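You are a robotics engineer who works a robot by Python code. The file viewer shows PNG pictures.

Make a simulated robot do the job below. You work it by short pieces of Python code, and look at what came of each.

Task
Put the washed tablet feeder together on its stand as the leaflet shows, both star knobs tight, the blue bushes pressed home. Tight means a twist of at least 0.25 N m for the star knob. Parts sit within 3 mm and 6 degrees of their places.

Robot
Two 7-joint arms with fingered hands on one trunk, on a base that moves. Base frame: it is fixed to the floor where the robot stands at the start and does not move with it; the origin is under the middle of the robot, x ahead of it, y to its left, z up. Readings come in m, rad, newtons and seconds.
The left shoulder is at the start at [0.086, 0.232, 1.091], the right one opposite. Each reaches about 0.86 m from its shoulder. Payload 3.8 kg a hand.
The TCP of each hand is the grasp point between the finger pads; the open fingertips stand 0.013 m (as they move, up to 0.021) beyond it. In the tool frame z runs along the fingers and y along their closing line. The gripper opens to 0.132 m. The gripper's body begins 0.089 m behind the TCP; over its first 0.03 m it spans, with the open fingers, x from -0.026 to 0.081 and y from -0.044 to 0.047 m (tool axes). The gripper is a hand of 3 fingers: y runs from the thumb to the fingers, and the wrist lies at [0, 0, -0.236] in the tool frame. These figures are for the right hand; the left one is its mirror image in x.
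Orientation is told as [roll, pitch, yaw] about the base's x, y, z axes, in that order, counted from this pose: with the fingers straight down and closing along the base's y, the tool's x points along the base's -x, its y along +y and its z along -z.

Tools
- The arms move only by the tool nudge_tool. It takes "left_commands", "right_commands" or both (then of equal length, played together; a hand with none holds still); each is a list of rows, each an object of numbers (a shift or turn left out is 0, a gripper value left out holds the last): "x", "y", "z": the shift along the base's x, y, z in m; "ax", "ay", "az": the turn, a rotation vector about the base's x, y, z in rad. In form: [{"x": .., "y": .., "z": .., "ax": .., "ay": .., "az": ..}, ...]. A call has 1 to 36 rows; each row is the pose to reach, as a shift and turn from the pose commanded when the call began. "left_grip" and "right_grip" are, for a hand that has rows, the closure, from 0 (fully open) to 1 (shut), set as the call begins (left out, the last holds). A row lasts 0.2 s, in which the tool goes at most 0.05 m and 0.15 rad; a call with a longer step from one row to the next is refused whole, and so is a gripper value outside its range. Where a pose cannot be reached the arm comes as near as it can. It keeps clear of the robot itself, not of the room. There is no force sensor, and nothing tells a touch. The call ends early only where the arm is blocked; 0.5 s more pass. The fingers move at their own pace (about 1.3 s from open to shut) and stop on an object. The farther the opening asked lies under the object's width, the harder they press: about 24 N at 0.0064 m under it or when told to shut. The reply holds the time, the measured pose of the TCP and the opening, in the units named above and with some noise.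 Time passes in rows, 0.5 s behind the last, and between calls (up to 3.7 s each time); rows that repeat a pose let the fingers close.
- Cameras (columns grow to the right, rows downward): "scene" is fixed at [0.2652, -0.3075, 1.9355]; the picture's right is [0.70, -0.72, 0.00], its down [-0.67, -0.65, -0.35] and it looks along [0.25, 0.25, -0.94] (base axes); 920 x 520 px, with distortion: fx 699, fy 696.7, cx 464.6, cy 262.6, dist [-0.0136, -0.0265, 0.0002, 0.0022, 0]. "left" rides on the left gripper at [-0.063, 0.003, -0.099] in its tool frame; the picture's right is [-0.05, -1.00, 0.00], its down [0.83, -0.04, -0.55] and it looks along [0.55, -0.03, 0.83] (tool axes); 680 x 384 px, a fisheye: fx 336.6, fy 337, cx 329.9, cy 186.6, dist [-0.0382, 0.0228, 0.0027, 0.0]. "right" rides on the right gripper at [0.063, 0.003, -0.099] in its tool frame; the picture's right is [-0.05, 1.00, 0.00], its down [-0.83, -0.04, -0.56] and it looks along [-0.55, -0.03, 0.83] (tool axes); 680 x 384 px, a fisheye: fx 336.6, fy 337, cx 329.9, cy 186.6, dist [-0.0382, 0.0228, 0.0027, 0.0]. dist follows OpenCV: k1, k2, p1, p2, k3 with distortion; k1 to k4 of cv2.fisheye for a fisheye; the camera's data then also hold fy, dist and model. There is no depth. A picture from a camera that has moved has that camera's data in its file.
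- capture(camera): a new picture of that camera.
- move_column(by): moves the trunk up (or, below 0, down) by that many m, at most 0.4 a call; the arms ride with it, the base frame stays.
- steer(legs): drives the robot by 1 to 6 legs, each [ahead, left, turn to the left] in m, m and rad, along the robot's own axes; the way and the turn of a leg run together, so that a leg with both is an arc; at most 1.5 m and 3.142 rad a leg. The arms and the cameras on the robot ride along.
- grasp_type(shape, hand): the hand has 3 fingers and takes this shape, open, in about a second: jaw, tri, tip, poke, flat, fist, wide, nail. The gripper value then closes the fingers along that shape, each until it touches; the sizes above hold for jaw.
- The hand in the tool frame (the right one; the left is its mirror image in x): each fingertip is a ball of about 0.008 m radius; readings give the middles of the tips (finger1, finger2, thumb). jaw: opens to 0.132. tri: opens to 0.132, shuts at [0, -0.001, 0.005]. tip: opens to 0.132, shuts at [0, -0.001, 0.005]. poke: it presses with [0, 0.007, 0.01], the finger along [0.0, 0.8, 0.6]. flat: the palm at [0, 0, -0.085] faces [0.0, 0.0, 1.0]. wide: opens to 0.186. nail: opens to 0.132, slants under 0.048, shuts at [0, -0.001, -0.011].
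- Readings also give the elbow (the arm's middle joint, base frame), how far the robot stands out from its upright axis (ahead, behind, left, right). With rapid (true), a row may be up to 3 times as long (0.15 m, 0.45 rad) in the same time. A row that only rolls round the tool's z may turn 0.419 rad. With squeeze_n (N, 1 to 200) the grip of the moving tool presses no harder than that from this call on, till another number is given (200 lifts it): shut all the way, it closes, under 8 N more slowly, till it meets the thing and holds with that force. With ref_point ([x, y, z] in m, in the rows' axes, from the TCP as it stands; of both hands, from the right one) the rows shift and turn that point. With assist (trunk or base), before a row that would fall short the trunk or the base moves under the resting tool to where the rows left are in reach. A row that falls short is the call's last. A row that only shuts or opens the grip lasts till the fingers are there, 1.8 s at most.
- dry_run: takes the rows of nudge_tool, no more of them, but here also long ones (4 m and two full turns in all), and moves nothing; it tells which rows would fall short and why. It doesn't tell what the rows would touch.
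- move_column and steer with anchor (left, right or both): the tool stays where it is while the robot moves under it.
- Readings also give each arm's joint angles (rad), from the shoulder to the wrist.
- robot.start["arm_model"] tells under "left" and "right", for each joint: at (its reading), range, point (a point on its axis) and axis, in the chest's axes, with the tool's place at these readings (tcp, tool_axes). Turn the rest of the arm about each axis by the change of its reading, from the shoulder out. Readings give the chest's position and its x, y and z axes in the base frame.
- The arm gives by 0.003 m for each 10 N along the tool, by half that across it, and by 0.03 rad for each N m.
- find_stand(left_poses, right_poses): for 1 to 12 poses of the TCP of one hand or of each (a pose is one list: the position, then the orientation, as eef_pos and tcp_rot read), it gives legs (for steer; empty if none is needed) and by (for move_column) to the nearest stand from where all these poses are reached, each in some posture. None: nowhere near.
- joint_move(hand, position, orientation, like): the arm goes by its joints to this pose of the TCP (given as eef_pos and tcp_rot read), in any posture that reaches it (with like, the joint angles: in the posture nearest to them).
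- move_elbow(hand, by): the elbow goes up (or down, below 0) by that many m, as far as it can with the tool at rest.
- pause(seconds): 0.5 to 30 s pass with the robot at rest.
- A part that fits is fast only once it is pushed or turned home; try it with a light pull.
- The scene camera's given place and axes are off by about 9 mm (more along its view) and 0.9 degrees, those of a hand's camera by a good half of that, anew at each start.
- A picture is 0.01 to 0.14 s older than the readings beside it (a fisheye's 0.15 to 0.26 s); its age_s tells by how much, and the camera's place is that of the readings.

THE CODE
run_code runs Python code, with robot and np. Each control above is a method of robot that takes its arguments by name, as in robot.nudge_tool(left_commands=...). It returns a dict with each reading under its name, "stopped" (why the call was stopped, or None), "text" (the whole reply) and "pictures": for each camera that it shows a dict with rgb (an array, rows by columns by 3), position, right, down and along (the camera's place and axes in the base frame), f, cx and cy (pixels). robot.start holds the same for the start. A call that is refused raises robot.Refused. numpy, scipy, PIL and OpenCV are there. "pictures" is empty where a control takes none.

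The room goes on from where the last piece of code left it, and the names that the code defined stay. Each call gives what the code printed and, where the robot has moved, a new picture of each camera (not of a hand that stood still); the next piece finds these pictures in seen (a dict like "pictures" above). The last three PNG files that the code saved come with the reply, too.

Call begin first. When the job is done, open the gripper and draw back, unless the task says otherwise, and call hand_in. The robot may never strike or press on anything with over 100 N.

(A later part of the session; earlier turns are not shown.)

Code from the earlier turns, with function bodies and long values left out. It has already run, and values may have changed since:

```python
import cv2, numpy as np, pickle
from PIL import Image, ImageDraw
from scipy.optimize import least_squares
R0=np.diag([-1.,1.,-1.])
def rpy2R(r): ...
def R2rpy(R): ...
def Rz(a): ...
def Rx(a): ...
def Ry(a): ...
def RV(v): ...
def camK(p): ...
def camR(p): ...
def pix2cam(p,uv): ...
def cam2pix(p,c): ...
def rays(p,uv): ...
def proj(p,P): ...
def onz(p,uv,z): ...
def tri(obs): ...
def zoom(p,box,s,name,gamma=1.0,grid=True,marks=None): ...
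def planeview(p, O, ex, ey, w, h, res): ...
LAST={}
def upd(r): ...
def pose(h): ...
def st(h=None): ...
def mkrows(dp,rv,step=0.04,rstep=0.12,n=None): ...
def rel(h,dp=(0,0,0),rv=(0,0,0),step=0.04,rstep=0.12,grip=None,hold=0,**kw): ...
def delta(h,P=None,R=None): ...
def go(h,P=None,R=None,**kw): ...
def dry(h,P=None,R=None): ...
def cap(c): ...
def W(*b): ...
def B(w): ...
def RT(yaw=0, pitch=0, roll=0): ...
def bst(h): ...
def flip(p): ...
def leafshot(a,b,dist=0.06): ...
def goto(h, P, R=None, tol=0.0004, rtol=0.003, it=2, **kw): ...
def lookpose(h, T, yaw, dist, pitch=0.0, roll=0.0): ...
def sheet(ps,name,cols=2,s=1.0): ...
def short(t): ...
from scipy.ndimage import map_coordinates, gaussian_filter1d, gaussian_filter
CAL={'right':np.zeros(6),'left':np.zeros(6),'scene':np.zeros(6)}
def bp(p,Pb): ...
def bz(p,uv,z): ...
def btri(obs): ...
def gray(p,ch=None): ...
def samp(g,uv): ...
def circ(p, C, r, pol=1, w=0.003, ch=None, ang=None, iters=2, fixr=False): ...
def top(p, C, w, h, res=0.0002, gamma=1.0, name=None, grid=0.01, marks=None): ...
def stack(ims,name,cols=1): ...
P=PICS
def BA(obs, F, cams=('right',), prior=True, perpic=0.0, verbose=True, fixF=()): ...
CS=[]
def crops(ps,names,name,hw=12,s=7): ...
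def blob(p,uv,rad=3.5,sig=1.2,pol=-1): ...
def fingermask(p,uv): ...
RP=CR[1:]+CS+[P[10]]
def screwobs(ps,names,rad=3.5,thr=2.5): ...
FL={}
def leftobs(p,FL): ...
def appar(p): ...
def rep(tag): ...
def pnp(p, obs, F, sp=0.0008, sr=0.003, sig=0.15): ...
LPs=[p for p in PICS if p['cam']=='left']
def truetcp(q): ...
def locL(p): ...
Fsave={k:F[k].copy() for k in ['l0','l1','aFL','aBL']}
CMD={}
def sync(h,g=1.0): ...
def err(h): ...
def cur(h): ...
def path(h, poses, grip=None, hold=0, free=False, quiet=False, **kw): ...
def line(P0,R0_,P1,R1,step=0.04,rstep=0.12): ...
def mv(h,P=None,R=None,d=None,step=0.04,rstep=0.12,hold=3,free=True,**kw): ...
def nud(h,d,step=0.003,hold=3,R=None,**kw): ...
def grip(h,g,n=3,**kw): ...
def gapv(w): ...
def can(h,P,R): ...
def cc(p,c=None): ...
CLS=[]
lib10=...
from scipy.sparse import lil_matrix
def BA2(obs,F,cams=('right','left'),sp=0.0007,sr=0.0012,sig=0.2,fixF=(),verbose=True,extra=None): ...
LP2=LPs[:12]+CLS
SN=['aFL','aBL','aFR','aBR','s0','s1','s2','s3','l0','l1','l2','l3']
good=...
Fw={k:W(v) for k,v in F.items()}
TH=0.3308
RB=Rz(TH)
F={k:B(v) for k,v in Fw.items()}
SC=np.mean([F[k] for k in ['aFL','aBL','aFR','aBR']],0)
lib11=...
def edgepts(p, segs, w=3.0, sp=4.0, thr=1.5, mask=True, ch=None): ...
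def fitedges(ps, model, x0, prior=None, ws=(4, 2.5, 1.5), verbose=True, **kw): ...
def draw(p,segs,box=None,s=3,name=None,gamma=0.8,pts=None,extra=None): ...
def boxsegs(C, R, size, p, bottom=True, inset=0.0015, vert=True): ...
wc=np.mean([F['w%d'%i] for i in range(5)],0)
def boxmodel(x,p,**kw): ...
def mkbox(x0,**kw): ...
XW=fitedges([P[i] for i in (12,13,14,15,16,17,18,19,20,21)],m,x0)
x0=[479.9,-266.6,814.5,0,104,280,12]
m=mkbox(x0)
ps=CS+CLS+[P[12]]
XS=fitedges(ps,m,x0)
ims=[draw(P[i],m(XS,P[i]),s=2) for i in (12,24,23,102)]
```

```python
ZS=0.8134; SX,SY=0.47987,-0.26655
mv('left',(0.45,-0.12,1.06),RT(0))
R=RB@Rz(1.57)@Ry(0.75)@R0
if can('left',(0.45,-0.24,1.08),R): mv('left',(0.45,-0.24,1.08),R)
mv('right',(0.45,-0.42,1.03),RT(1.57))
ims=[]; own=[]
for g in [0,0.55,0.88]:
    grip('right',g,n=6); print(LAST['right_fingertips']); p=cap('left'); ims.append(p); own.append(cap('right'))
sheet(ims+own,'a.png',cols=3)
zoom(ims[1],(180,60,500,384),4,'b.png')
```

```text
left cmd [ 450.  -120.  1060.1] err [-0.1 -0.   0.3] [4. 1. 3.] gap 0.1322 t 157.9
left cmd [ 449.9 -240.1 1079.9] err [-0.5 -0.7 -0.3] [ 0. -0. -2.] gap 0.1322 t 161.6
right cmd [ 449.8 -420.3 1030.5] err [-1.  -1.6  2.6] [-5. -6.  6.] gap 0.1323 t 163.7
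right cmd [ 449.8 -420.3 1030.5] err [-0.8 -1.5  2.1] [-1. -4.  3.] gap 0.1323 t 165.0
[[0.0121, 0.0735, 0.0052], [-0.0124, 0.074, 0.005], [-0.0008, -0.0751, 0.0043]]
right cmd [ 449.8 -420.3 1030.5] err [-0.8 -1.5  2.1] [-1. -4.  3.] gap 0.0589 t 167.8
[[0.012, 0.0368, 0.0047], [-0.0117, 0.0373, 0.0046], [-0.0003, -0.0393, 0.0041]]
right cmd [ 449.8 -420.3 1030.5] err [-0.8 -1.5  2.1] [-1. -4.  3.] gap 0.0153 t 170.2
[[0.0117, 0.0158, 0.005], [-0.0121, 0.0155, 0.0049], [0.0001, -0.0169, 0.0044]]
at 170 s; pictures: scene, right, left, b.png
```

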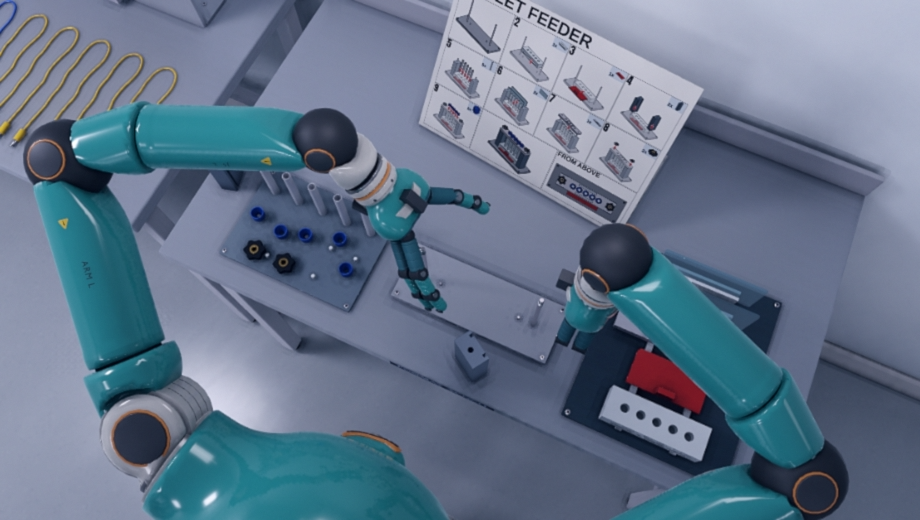

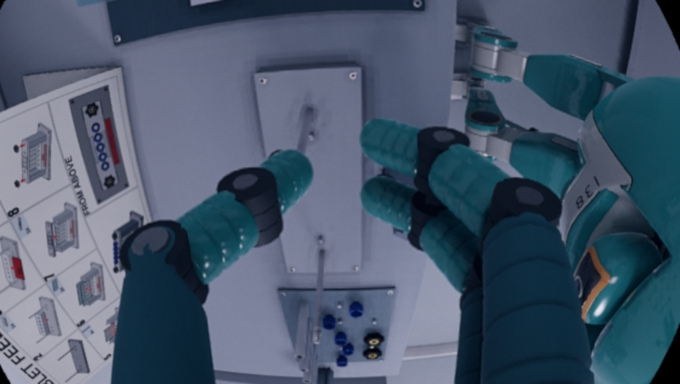

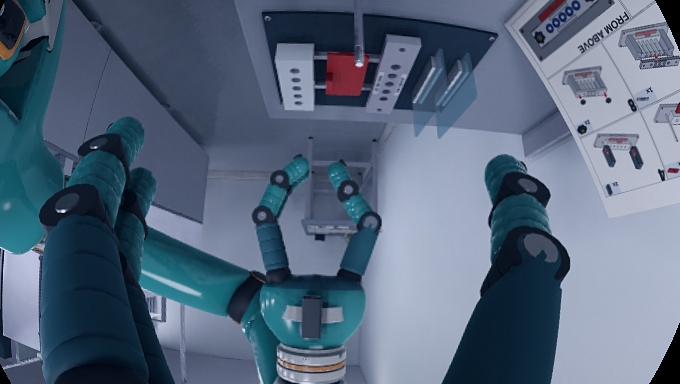

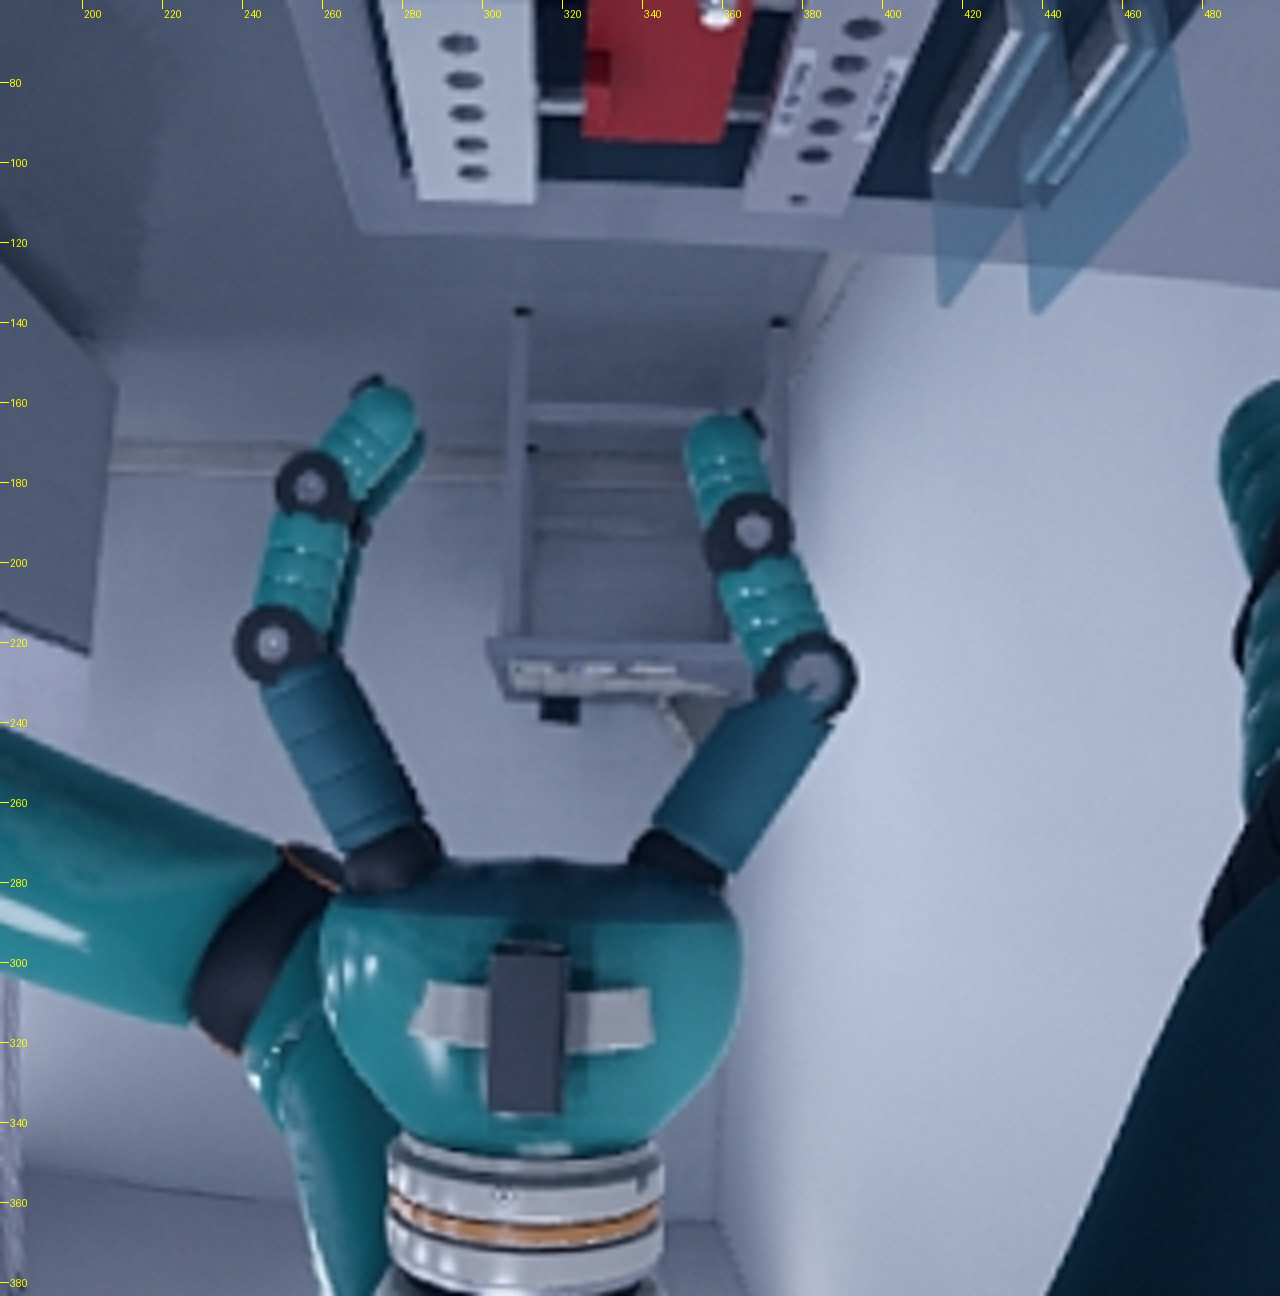

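```python
def toolview(p,h,x=0.0,pose_=None,res=0.0004):
    Pw,R=CMD[h] if pose_ is None else pose_
    O=Pw+R@np.array([x,-0.1,-0.12])
    im=planeview(cc(p),O,R[:,1],R[:,2],0.2,0.15,res)
    I=Image.fromarray(im); D=ImageDraw.Draw(I)
    for y in range(-100,101,20):
        X=(y+100)/1000/res; D.line([X,0,X,8],fill=(255,255,0)); D.text((X+2,8),str(y),fill=(255,255,0))
    for z in range(-120,31,10):
        Y=(z+120)/1000/res; D.line([0,Y,8,Y],fill=(255,255,0)); D.text((10,Y-5),str(z),fill=(255,255,0))
    return I
tv=[toolview(p,'right') for p in ims]
own2=[]
for shp,g in [('tri',0.88),('tip',0.88),('nail',0.88)]:
    r=upd(robot.grasp_type(shape=shp,hand='right')); grip('right',g,n=6); print(shp,LAST['right_fingertips']); tv.append(toolview(cap('left'),'right')); own2.append(cap('right'))
stack(tv,'a.png',cols=3); sheet(own[1:]+own2,'b.png')
r=upd(robot.grasp_type(shape='jaw',hand='right')); grip('right',0.3,n=3)
```

```text
right cmd [ 449.8 -420.3 1030.5] err [-0.8 -1.5  2.1] [-1. -4.  3.] gap 0.0146 t 174.3
tri [[0.0117, 0.0159, 0.0054], [-0.012, 0.0159, 0.005], [0.0004, -0.0176, 0.0036]]
right cmd [ 449.8 -420.3 1030.5] err [-0.8 -1.5  2.1] [-1. -4.  3.] gap 0.0147 t 178.8
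tip [[0.0121, 0.0162, 0.0058], [-0.0125, 0.0159, 0.005], [-0.0004, -0.0162, 0.0041]]
right cmd [ 449.8 -420.3 1030.5] err [-0.8 -1.5  2.1] [-1. -4.  3.] gap 0.0156 t 183.3
nail [[0.0121, 0.016, -0.0107], [-0.0127, 0.0161, -0.011], [-0.0003, -0.0162, -0.0115]]
right cmd [ 449.8 -420.3 1030.5] err [-0.8 -1.5  2.1] [-1. -4.  3.] gap 0.0905 t 186.0
at 186 s; pictures: scene, right, a.png, b.png
```

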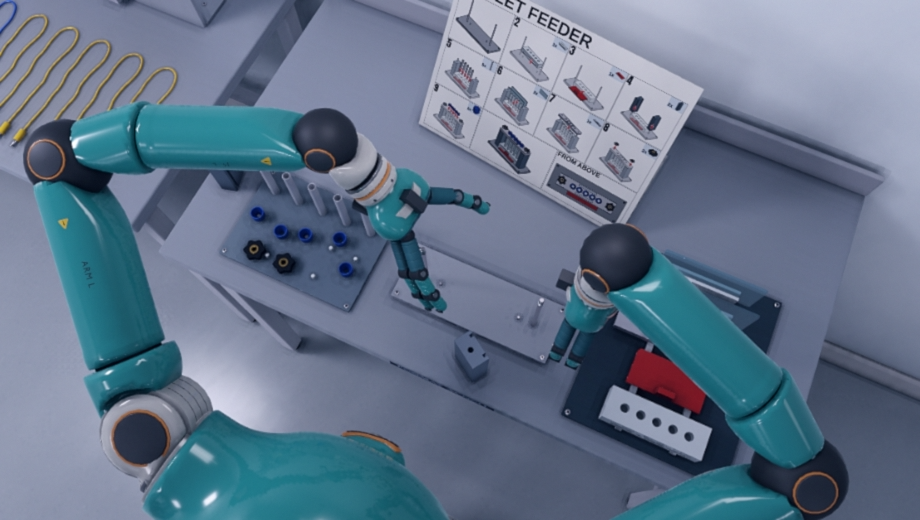

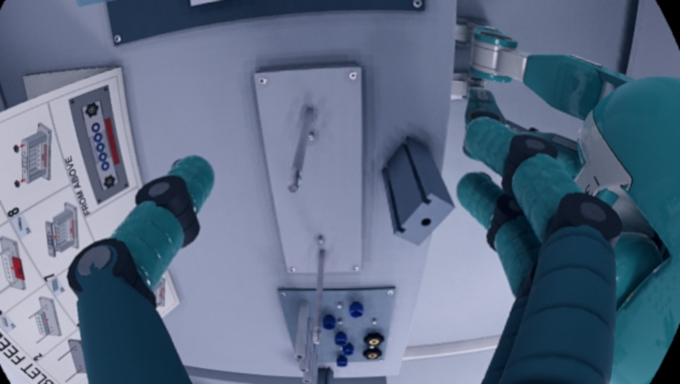

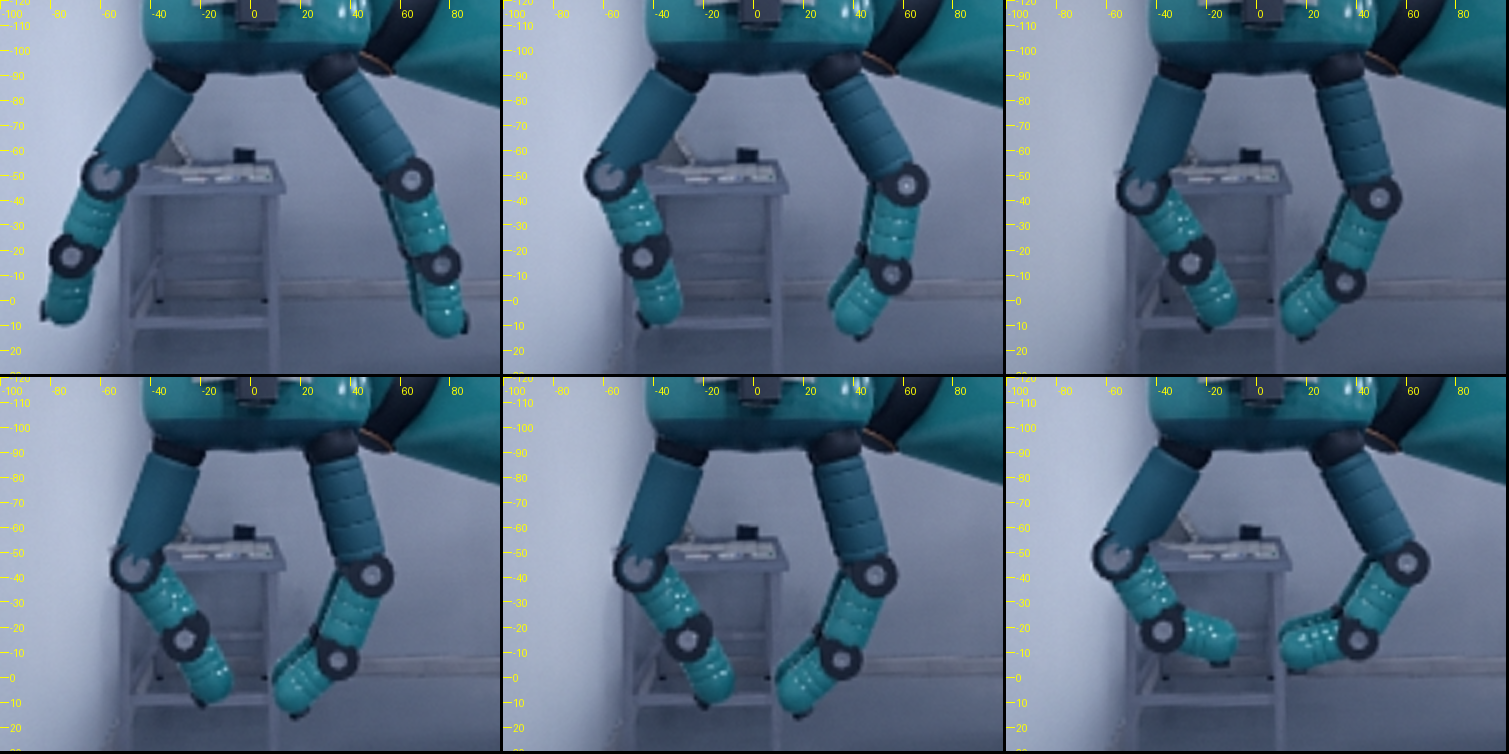

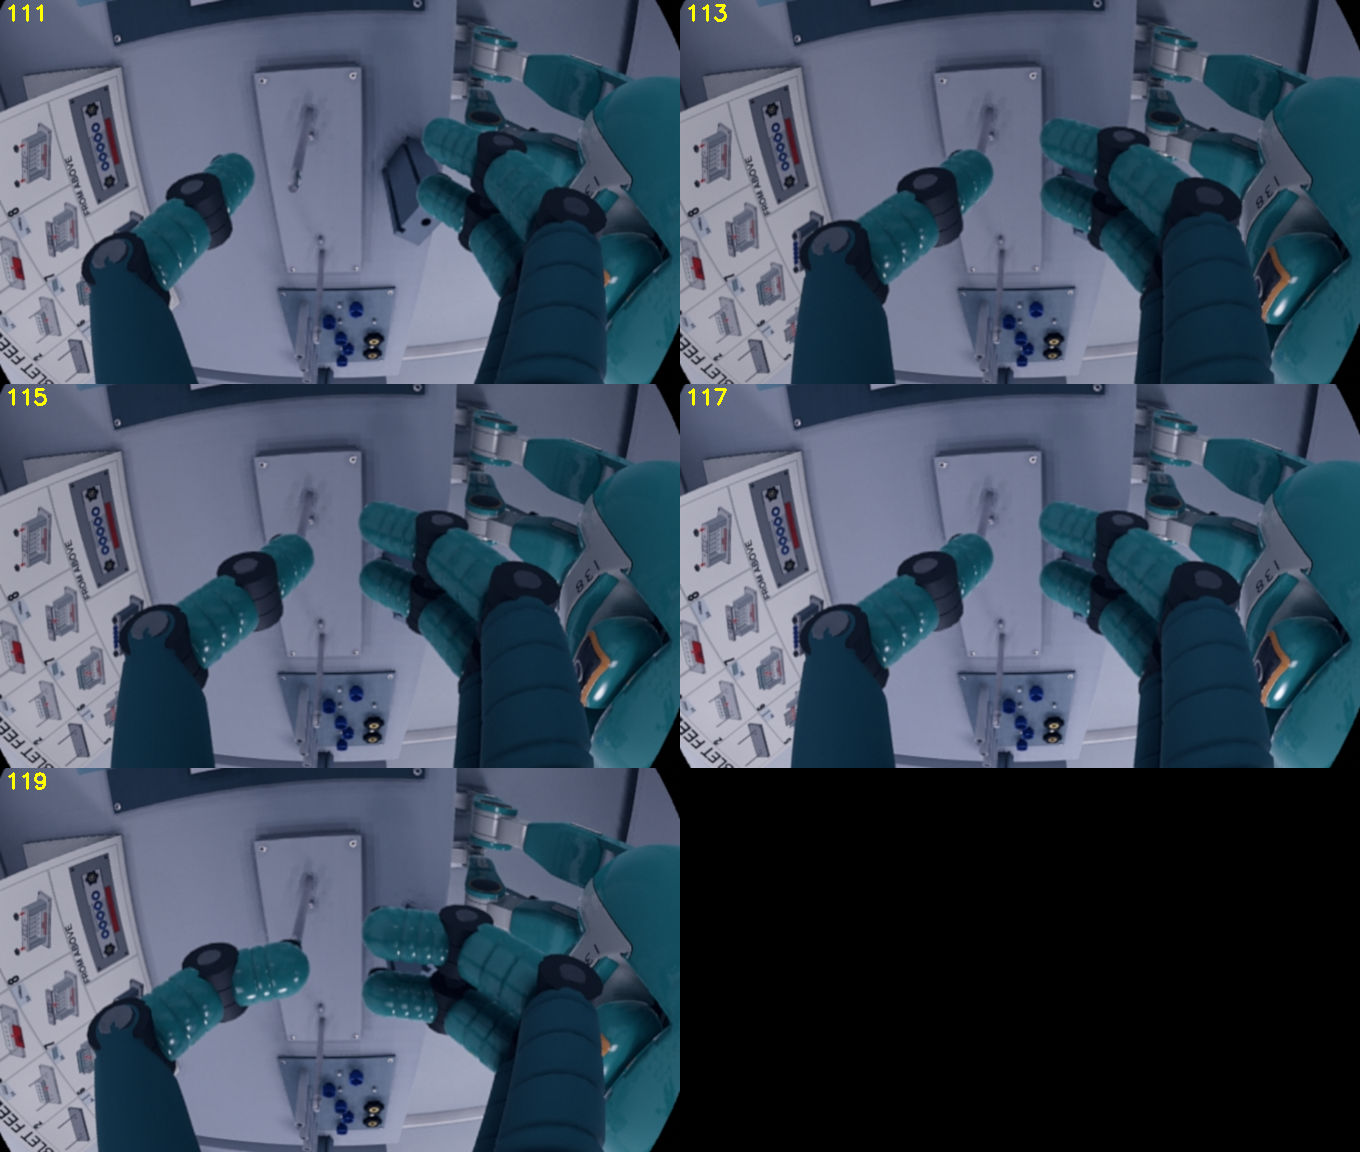

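```python
# post: local x = toward the grooved face, local y = long side
x0=[379,-297,910.5,-565,29,50,109]; m=mkbox(x0); ps=[P[i] for i in (22,23,24,25,26,27,101,102,103,104,105,106,107)]
XA=fitedges(ps,m,x0,ws=(3,2,1.5),thr=1.0)
print('bore in post frame',Rz(XA[3]/1000).T@(F['hA']*1000-XA[:3]))
stack([draw(P[i],m(XA,P[i]),s=4) for i in (23,24,26,27,105,107)],'a.png',cols=3)
stack([top(P[i],(0.485,-0.597,0.819),0.16,0.09,0.00025) for i in (13,17,16,21)],'b.png',cols=2)
stack([top(P[i],F['hB'],0.09,0.09,0.0002) for i in (29,30,32,34,35,36)],'c.png',cols=3)
```

```text
fit [ 378.9  -296.99  910.4  -567.14   29.24   51.68  110.15] sd [0.02 0.02 0.04 0.92 0.03 0.05 0.13] n 1016 med px 0.2
bore in post frame [-1.7448  0.0098  0.0845]
at 186 s; pictures: a.png, b.png, c.png
```

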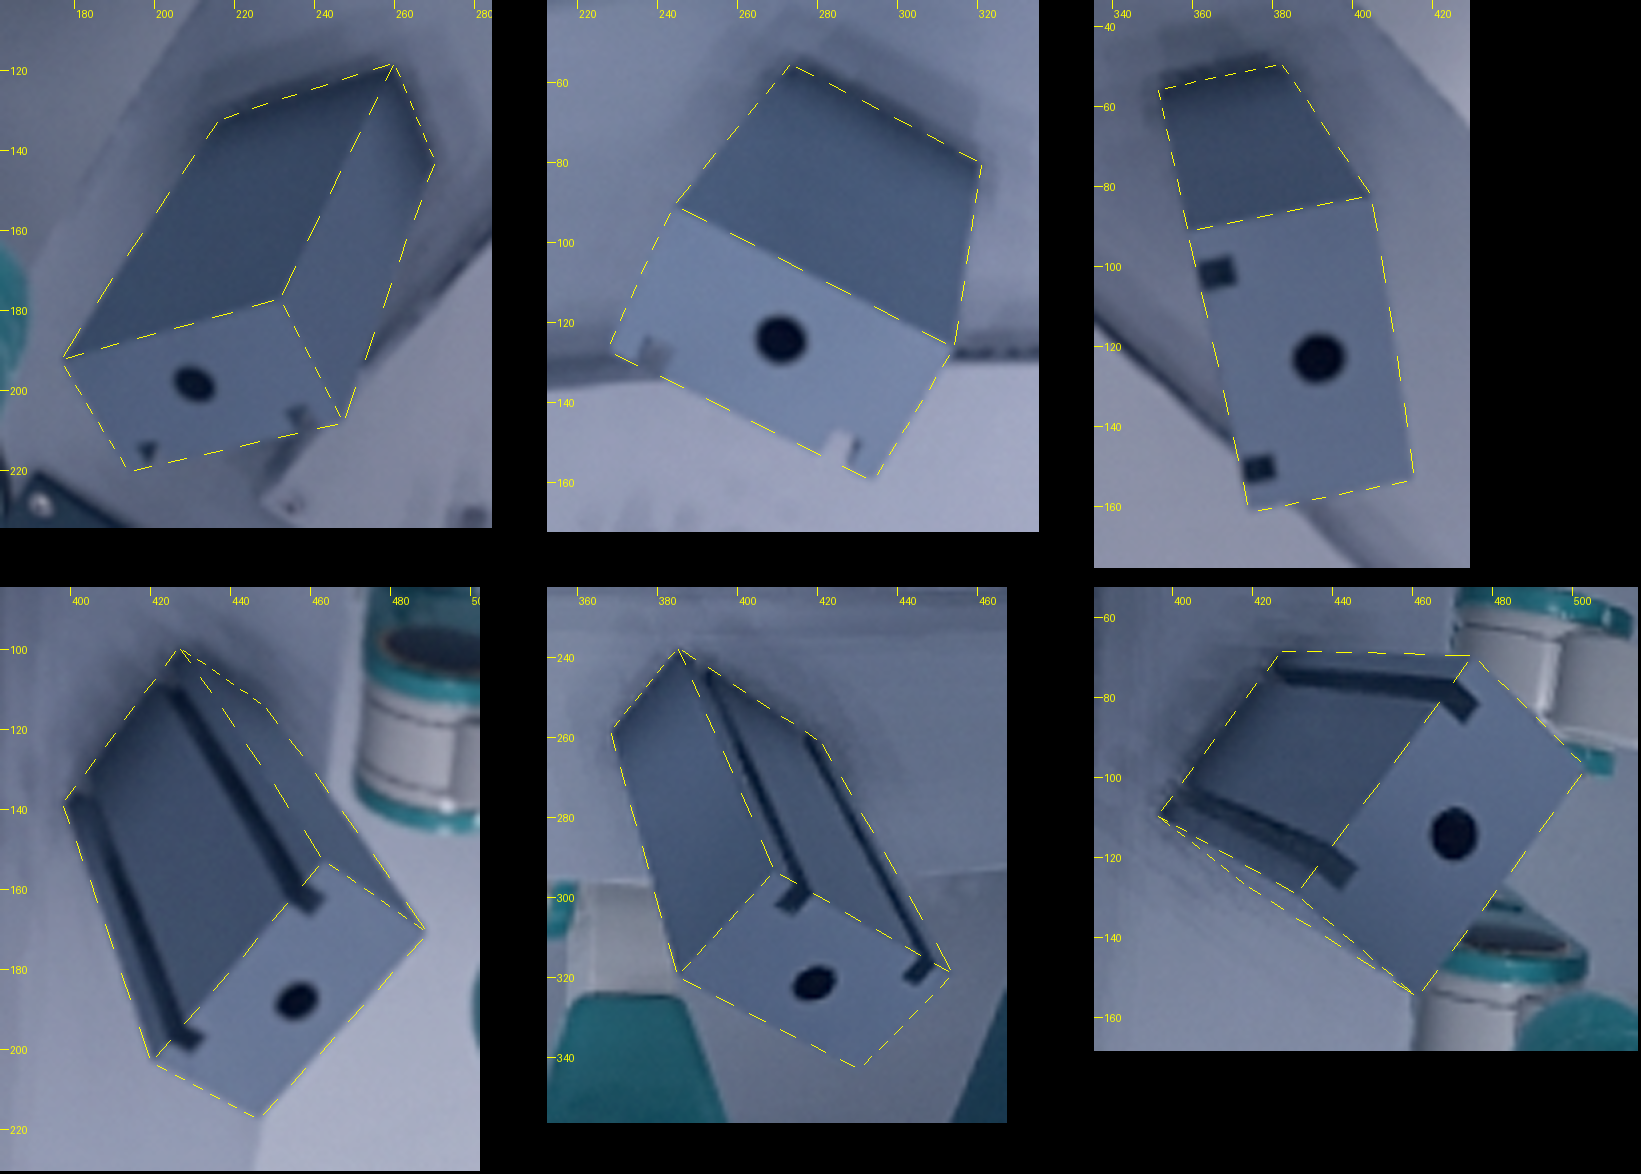

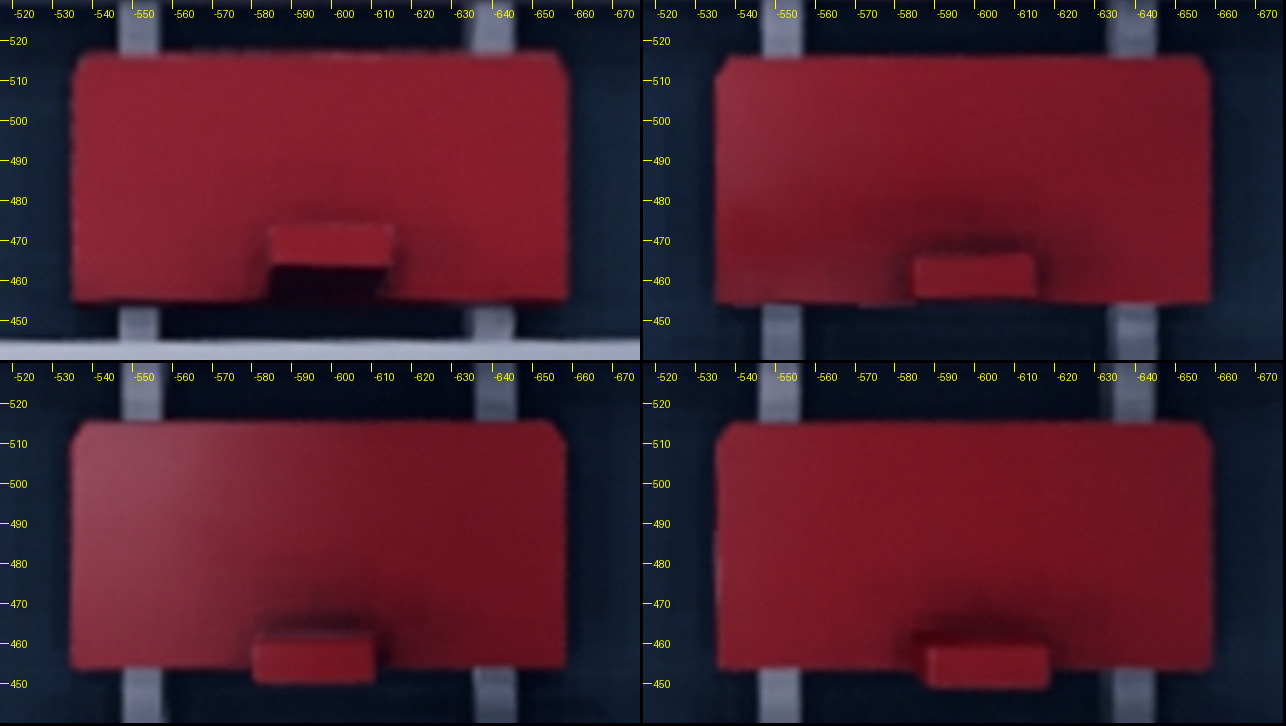

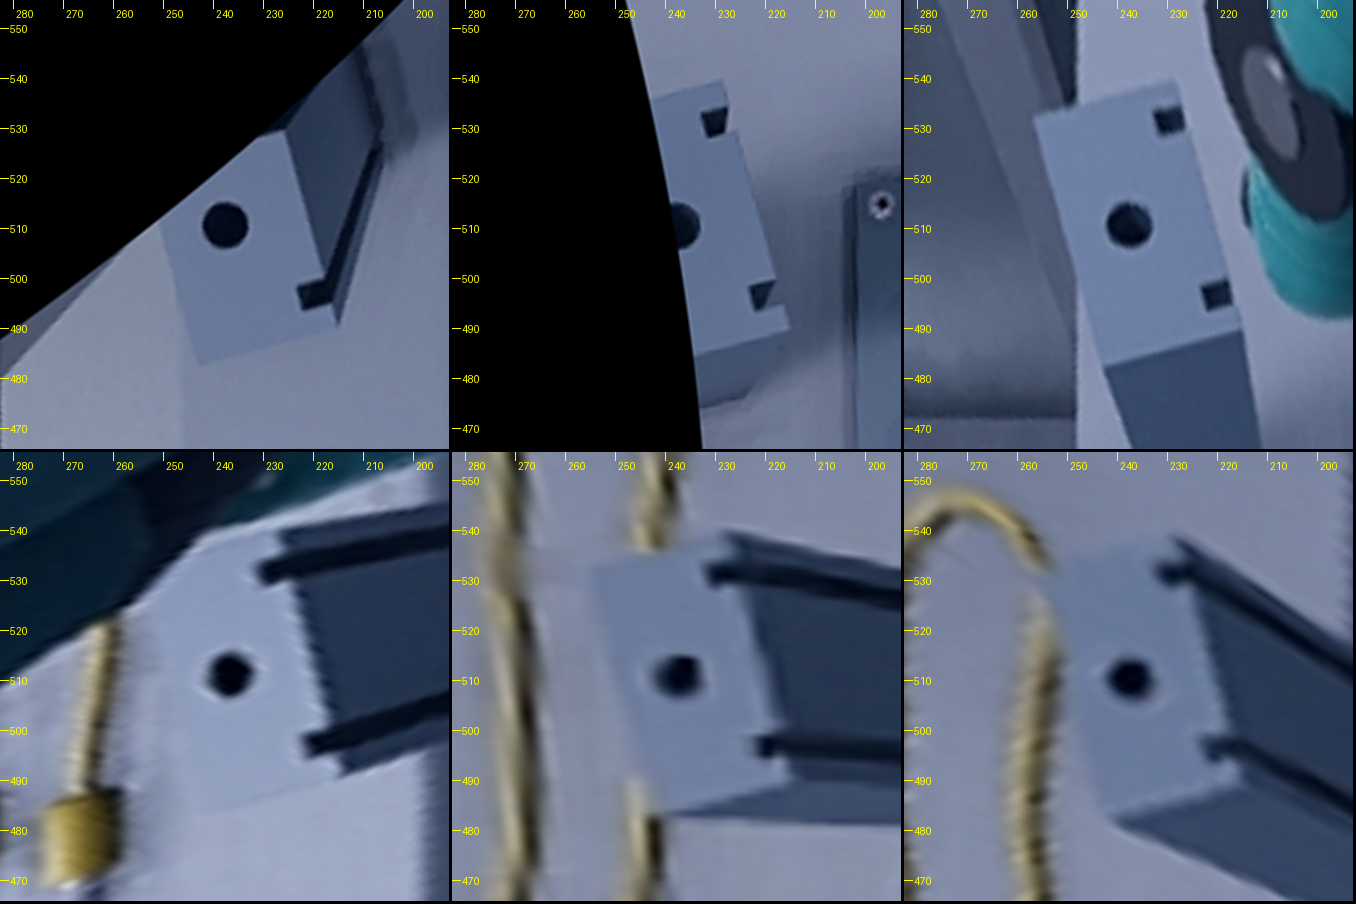

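```python
ZT=0.8003
mv('left',(0.45,-0.05,1.08),RT(1.57))
mv('left',(0.45,0.05,1.05))
yawA=XA[3]/1000-np.pi/2
mv('right',(0.40,-0.33,1.03),RT(0),grip=gapv(0.06))
mv('right',(XA[0]/1000,XA[1]/1000,1.01),RT(yawA))
mv('right',(XA[0]/1000,XA[1]/1000,0.94),step=0.03)
p=cap('right'); m=mkbox(list(XA)); draw(p,m(XA,p),box=(140,0,540,300),s=3,name='a.png'); bst('right')
```

```text
left cmd [ 450.2  -49.8 1080.2] err [1.  0.8 0.9] [ 2.  2. -1.] gap 0.1322 t 188.1
left cmd [ 450.    49.7 1050.1] err [ 0.1 -1.6  0.6] [-0.  2. -1.] gap 0.1322 t 189.5
right cmd [ 400.1 -330.1 1030.2] err [ 0.3 -0.7  1.1] [-2. -2.  0.] gap 0.06 t 193.0
right cmd [ 379.  -297.  1010.2] err [ 0.4 -0.   0.9] [1. 3. 0.] gap 0.06 t 197.3
right cmd [ 378.8 -296.9  940.3] err [-0.5  0.3  1.3] [1. 2. 2.] gap 0.06 t 198.6
right B [ 0.3784 -0.2967  0.9413] rpy [-0.003  -0.001  -2.1358] gap 0.06 q [2.545, 0.991, -1.695, 2.182, 2.025, -1.25, 2.166] elb [ 0.3606 -0.5869  1.2567] t 198.6
at 199 s; pictures: scene, right, left, a.png
```

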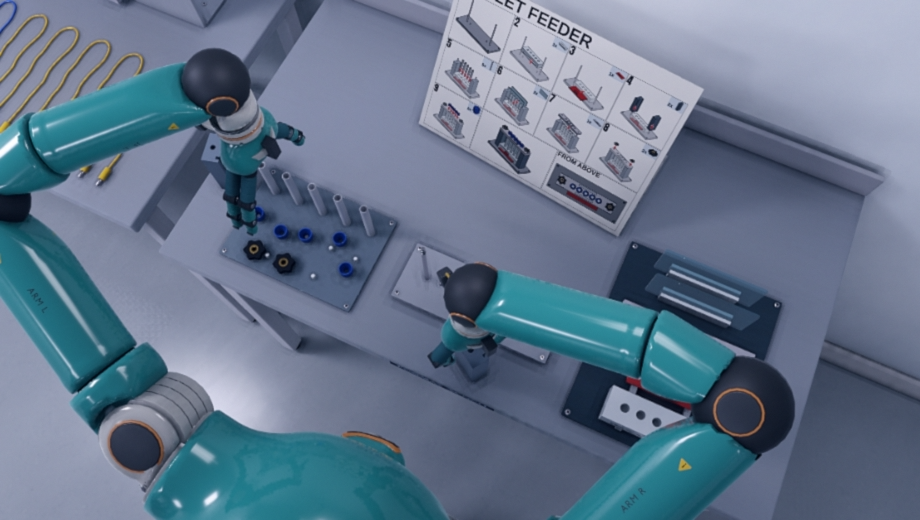

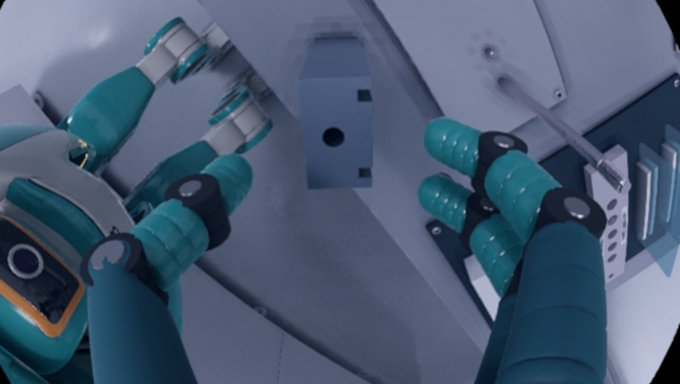

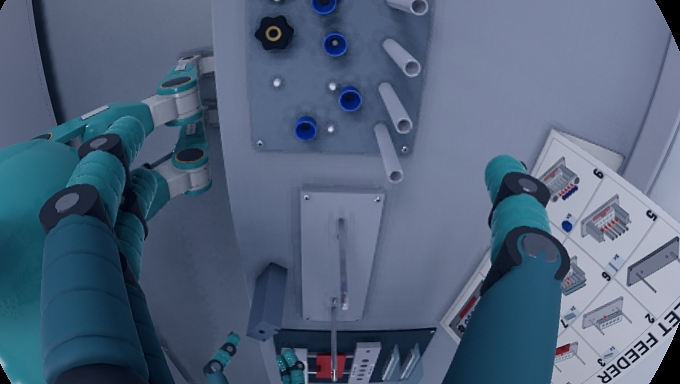

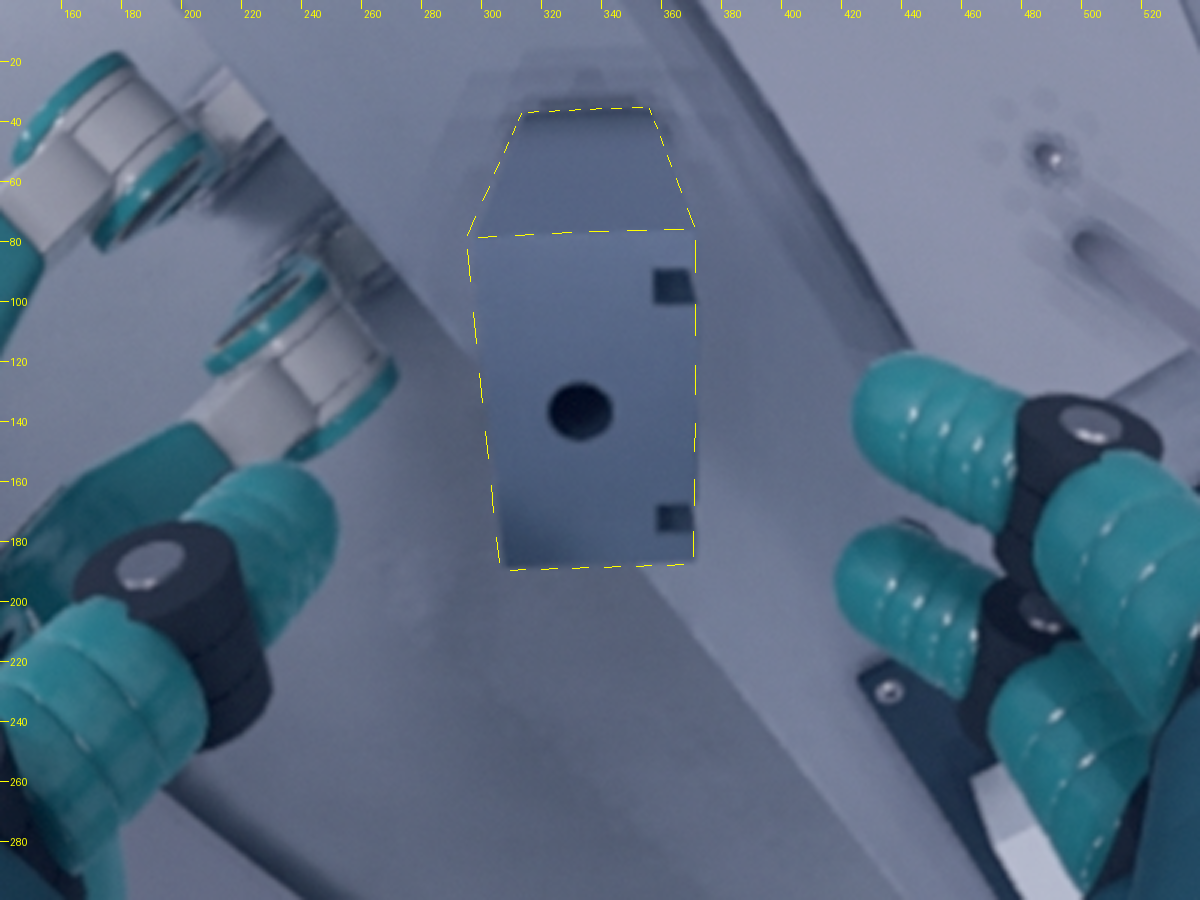

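```python
mv('right',(None,None,0.895),step=0.015)
grip('right',gapv(0.036),n=3)
grip('right',1.0,n=6,squeeze_n=20); print(LAST['right_fingertips'])
p0=cap('right')
nud('right',(0,0,15),step=0.005); p1=cap('right'); print(LAST['right_fingertips'])
stack([draw(p0,m(XA,p0),box=(180,0,500,300),s=2),zoom(p1,(180,0,500,300),2,None)],'a.png',cols=2)
```

```text
right cmd [ 378.9 -297.   895. ] err [ 0.5 -0.3  0.2] [0. 2. 2.] gap 0.06 t 200.1
right cmd [ 378.9 -297.   895. ] err [ 0.5 -0.3  0.4] [0. 2. 1.] gap 0.0361 t 201.7
right cmd [ 378.9 -297.   895. ] err [ 0.6 -0.3 -0.2] [0. 2. 1.] gap 0.0251 t 203.7
[[0.0117, 0.0185, 0.0054], [-0.0122, 0.0192, 0.0052], [0.0001, -0.022, 0.0038]]
right cmd [ 378.9 -297.   910. ] err [ 1.9 -1.1  1.3] [0. 2. 1.] gap 0.0251 t 205.0
[[0.0117, 0.0185, 0.0054], [-0.0122, 0.0192, 0.0052], [0.0001, -0.022, 0.0038]]
at 205 s; pictures: scene, right, a.png
```

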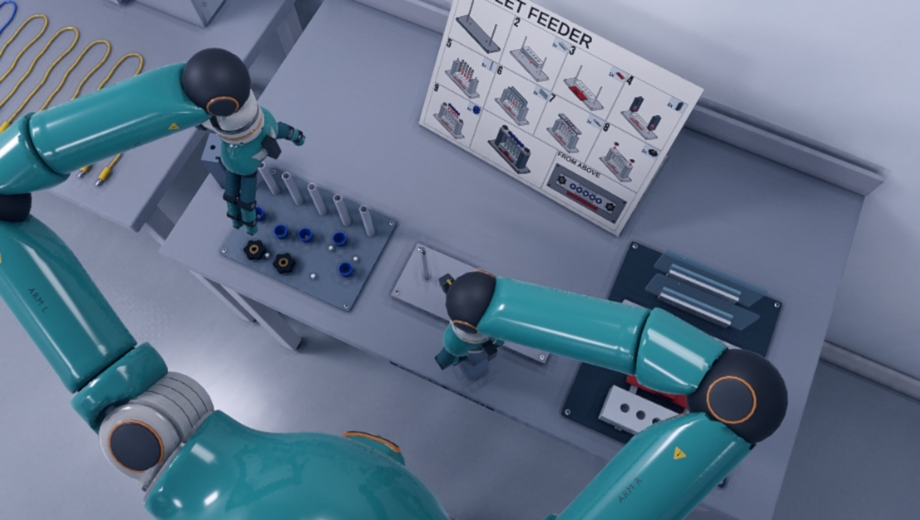

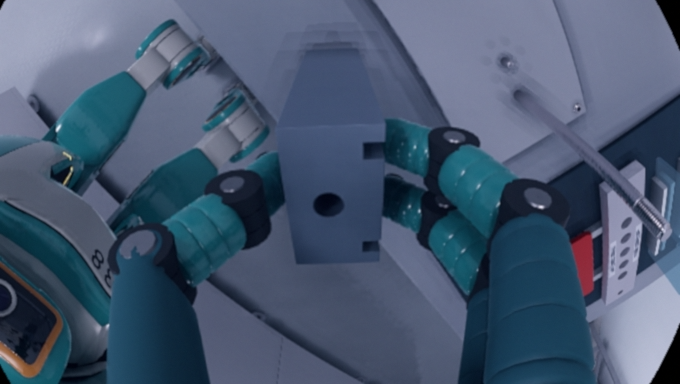

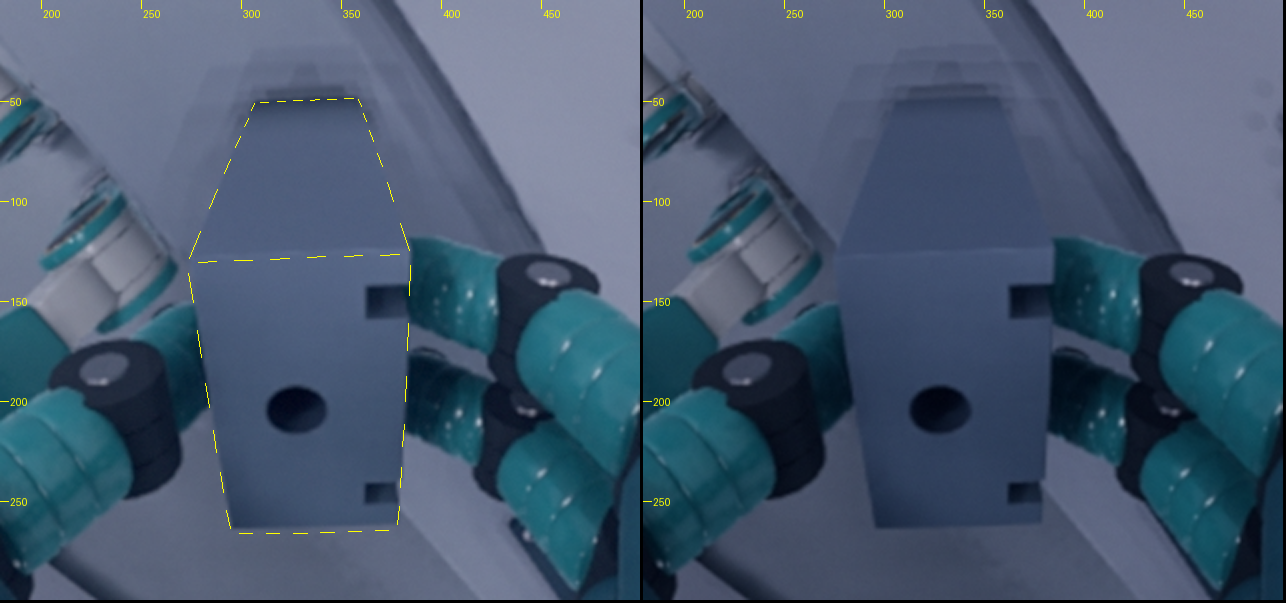

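```python
mv('right',(None,None,1.07),step=0.03)
mv('right',(0.50,-0.31,1.07),RT(0),rstep=0.1)
if can('right',(0.615,-0.33,1.07),RT(0)):
    mv('right',(0.615,-0.33,1.07),step=0.03)
    if can('right',(0.615,-0.33,0.895),RT(0)):
        mv('right',(None,None,0.905),step=0.025)
p2=cap('right'); bst('right')
```

```text
right cmd [ 379.  -296.6 1070.5] err [0.7 2.1 2.3] [0. 2. 1.] gap 0.025 t 206.9
right cmd [ 499.9 -310.2 1070.1] err [-0.4 -1.1  0.5] [ 3.  2. -8.] gap 0.025 t 212.0
right cmd [ 615.3 -329.9 1069.9] err [ 1.4  0.3 -0.6] [-3. -2.  3.] gap 0.025 t 213.8
right cmd [ 615.5 -330.1  904.9] err [ 1.  -0.7 -0.4] [-2.  0.  2.] gap 0.0251 t 215.8
right B [ 0.6163 -0.3306  0.9046] rpy [-0.002   0.      0.0012] gap 0.0251 q [2.063, 0.794, -1.368, 1.276, 1.712, -1.587, -0.625] elb [ 0.4176 -0.5544  1.131 ] t 215.8
at 216 s; pictures: scene, right
```

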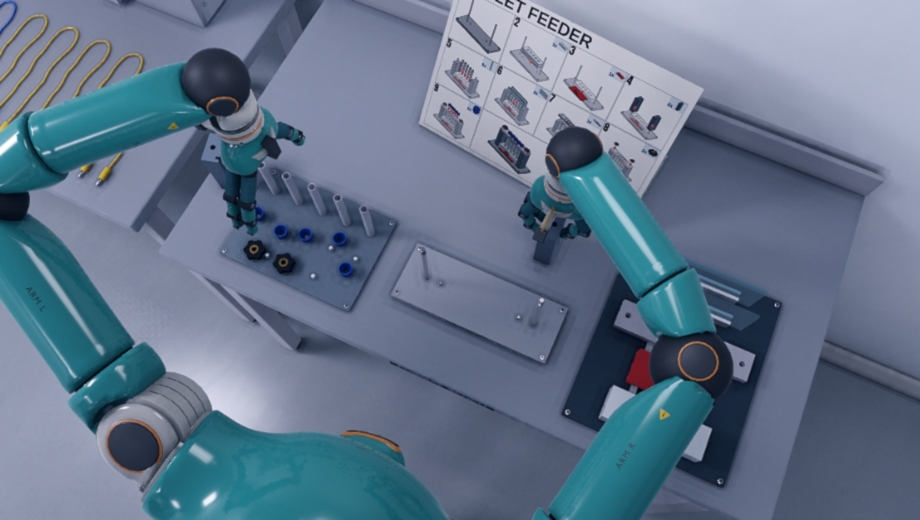

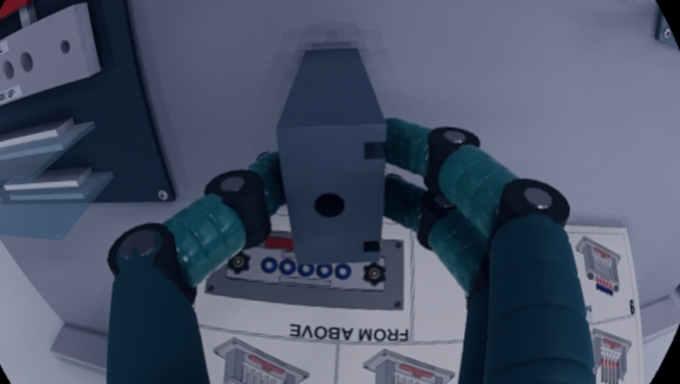

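```python
lib12=r'''
def shift(pa,pb,uv,hw=12,sr=14):
    # subpixel shift of the patch at uv from pa to pb
    u,v=int(round(uv[0])),int(round(uv[1]))
    a=pa['rgb'][v-hw:v+hw+1,u-hw:u+hw+1].astype(np.float32); b=pb['rgb'][v-hw-sr:v+hw+sr+1,u-hw-sr:u+hw+sr+1].astype(np.float32)
    r=cv2.matchTemplate(b,a,cv2.TM_CCOEFF_NORMED); j,i=np.unravel_index(r.argmax(),r.shape); o=[i-sr+0.,j-sr+0.]
    if 0<i<2*sr and 0<j<2*sr:
        o[0]+=0.5*(r[j,i-1]-r[j,i+1])/(r[j,i-1]-2*r[j,i]+r[j,i+1]); o[1]+=0.5*(r[j-1,i]-r[j+1,i])/(r[j-1,i]-2*r[j,i]+r[j+1,i])
    return np.round(o+[r.max()],2)
'''
open('lib12.py','w').write(lib12); exec(lib12)
for dz in [-7,-2,-1.5,-1.5]:
    nud('right',(0,0,dz),step=0.002); p=cap('right'); print('   bore',shift(p2,p,(328,205),hw=20),'groove',shift(p2,p,(368,150),hw=10),LAST['right_fingertips'])
```

```text
right cmd [ 615.5 -330.1  897.9] err [ 0.3 -0.6  0.7] [-2.  0.  2.] gap 0.0251 t 217.3
   bore [-0.01 -0.02  1.  ] groove [-0.02 -0.    1.  ] [[0.0117, 0.0185, 0.0054], [-0.0122, 0.0192, 0.0052], [-0.0005, -0.0211, 0.0046]]
right cmd [ 615.5 -330.1  895.9] err [-0.   0.3  0.1] [-2. -2.  2.] gap 0.0251 t 218.2
   bore [0.01 0.   1.  ] groove [-0.03 -0.04  1.  ] [[0.0117, 0.0185, 0.0054], [-0.0122, 0.0192, 0.0052], [-0.0005, -0.0211, 0.0046]]
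right cmd [ 615.5 -330.1  894.4] err [-1.1  0.1  0.4] [-2.  0.  2.] gap 0.0251 t 219.1
   bore [ 0.02 -0.02  1.  ] groove [-0.03 -0.14  1.  ] [[0.0117, 0.0185, 0.0054], [-0.0122, 0.0192, 0.0052], [-0.0005, -0.0211, 0.0046]]
right cmd [ 615.5 -330.1  892.9] err [-1.1 -0.1  1.7] [-2. -2.  2.] gap 0.0251 t 220.0
   bore [0.03 0.37 0.99] groove [-0.08  0.19  0.99] [[0.0117, 0.0185, 0.0054], [-0.0122, 0.0192, 0.0052], [0.0001, -0.0214, 0.0026]]
at 220 s; pictures: scene, right
```

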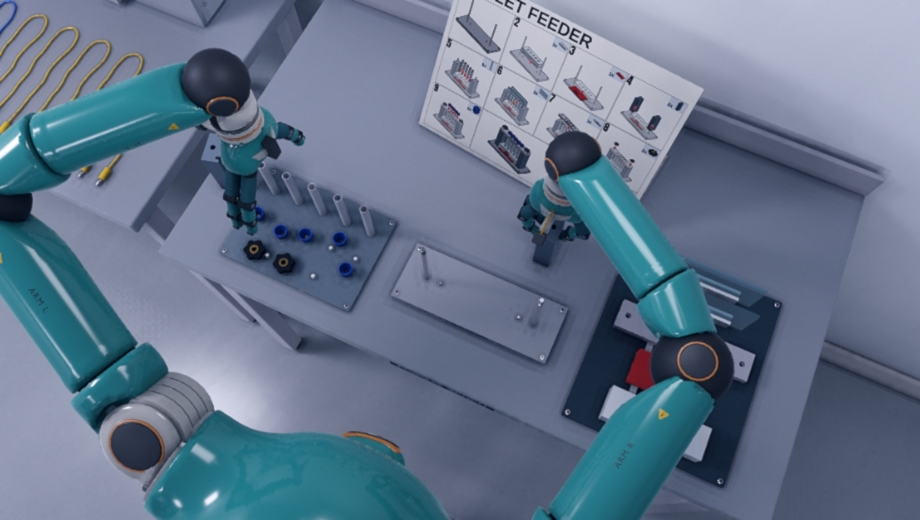

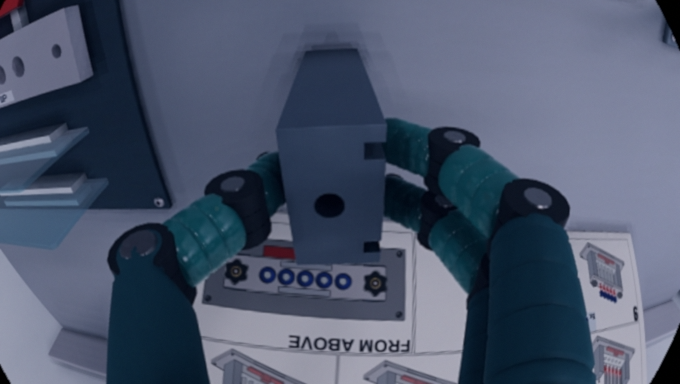

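```python
nud('right',(0,0,1.2))
grip('right',gapv(0.034),n=3); grip('right',gapv(0.06),n=3)
mv('right',(None,None,0.95),step=0.015); pa=cap('right')
mv('right',(None,None,1.02),step=0.03)
mv('right',(0.36,-0.33,1.02),grip=0)
R=RT(0,-0.25)
for Pq in [(0.35,-0.27,0.93)]:
    if can('right',Pq,R): mv('right',Pq,R)
pb=cap('right'); bst('right')
zoom(flip(pb),(100,150,600,384),3,'a.png',grid=False,gamma=0.7)
```

```text
right cmd [ 615.5 -330.1  894.1] err [-1.1 -0.1  0.6] [-2. -2.  2.] gap 0.0251 t 220.9
right cmd [ 615.5 -330.1  894.1] err [-1.1 -0.1  0.5] [-2.  0.  2.] gap 0.0342 t 222.3
right cmd [ 615.5 -330.1  894.1] err [-1.1 -0.1  0.5] [-2.  0.  2.] gap 0.0585 t 223.5
right cmd [ 615.5 -330.2  950.3] err [-0.2 -0.5  1.4] [-2.  0.  2.] gap 0.0585 t 225.0
right cmd [ 615.3 -330.5 1020.2] err [-0.6 -1.5  0.8] [-1.  0.  1.] gap 0.0585 t 226.3
right cmd [ 360.  -329.9 1020. ] err [0.2 0.7 0.2] [-1.  0.  1.] gap 0.1317 t 228.5
right cmd [ 350.  -269.4  929.9] err [ 0.   2.9 -0.4] [ 5. -1. -2.] gap 0.1317 t 229.9
right B [ 0.35   -0.2671  0.9296] rpy [ 0.005  -0.251  -0.0028] gap 0.1317 q [2.335, 0.82, -1.368, 2.375, 1.676, -1.487, 0.511] elb [ 0.4014 -0.5441  1.2085] t 229.9
at 230 s; pictures: scene, right, a.png
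```

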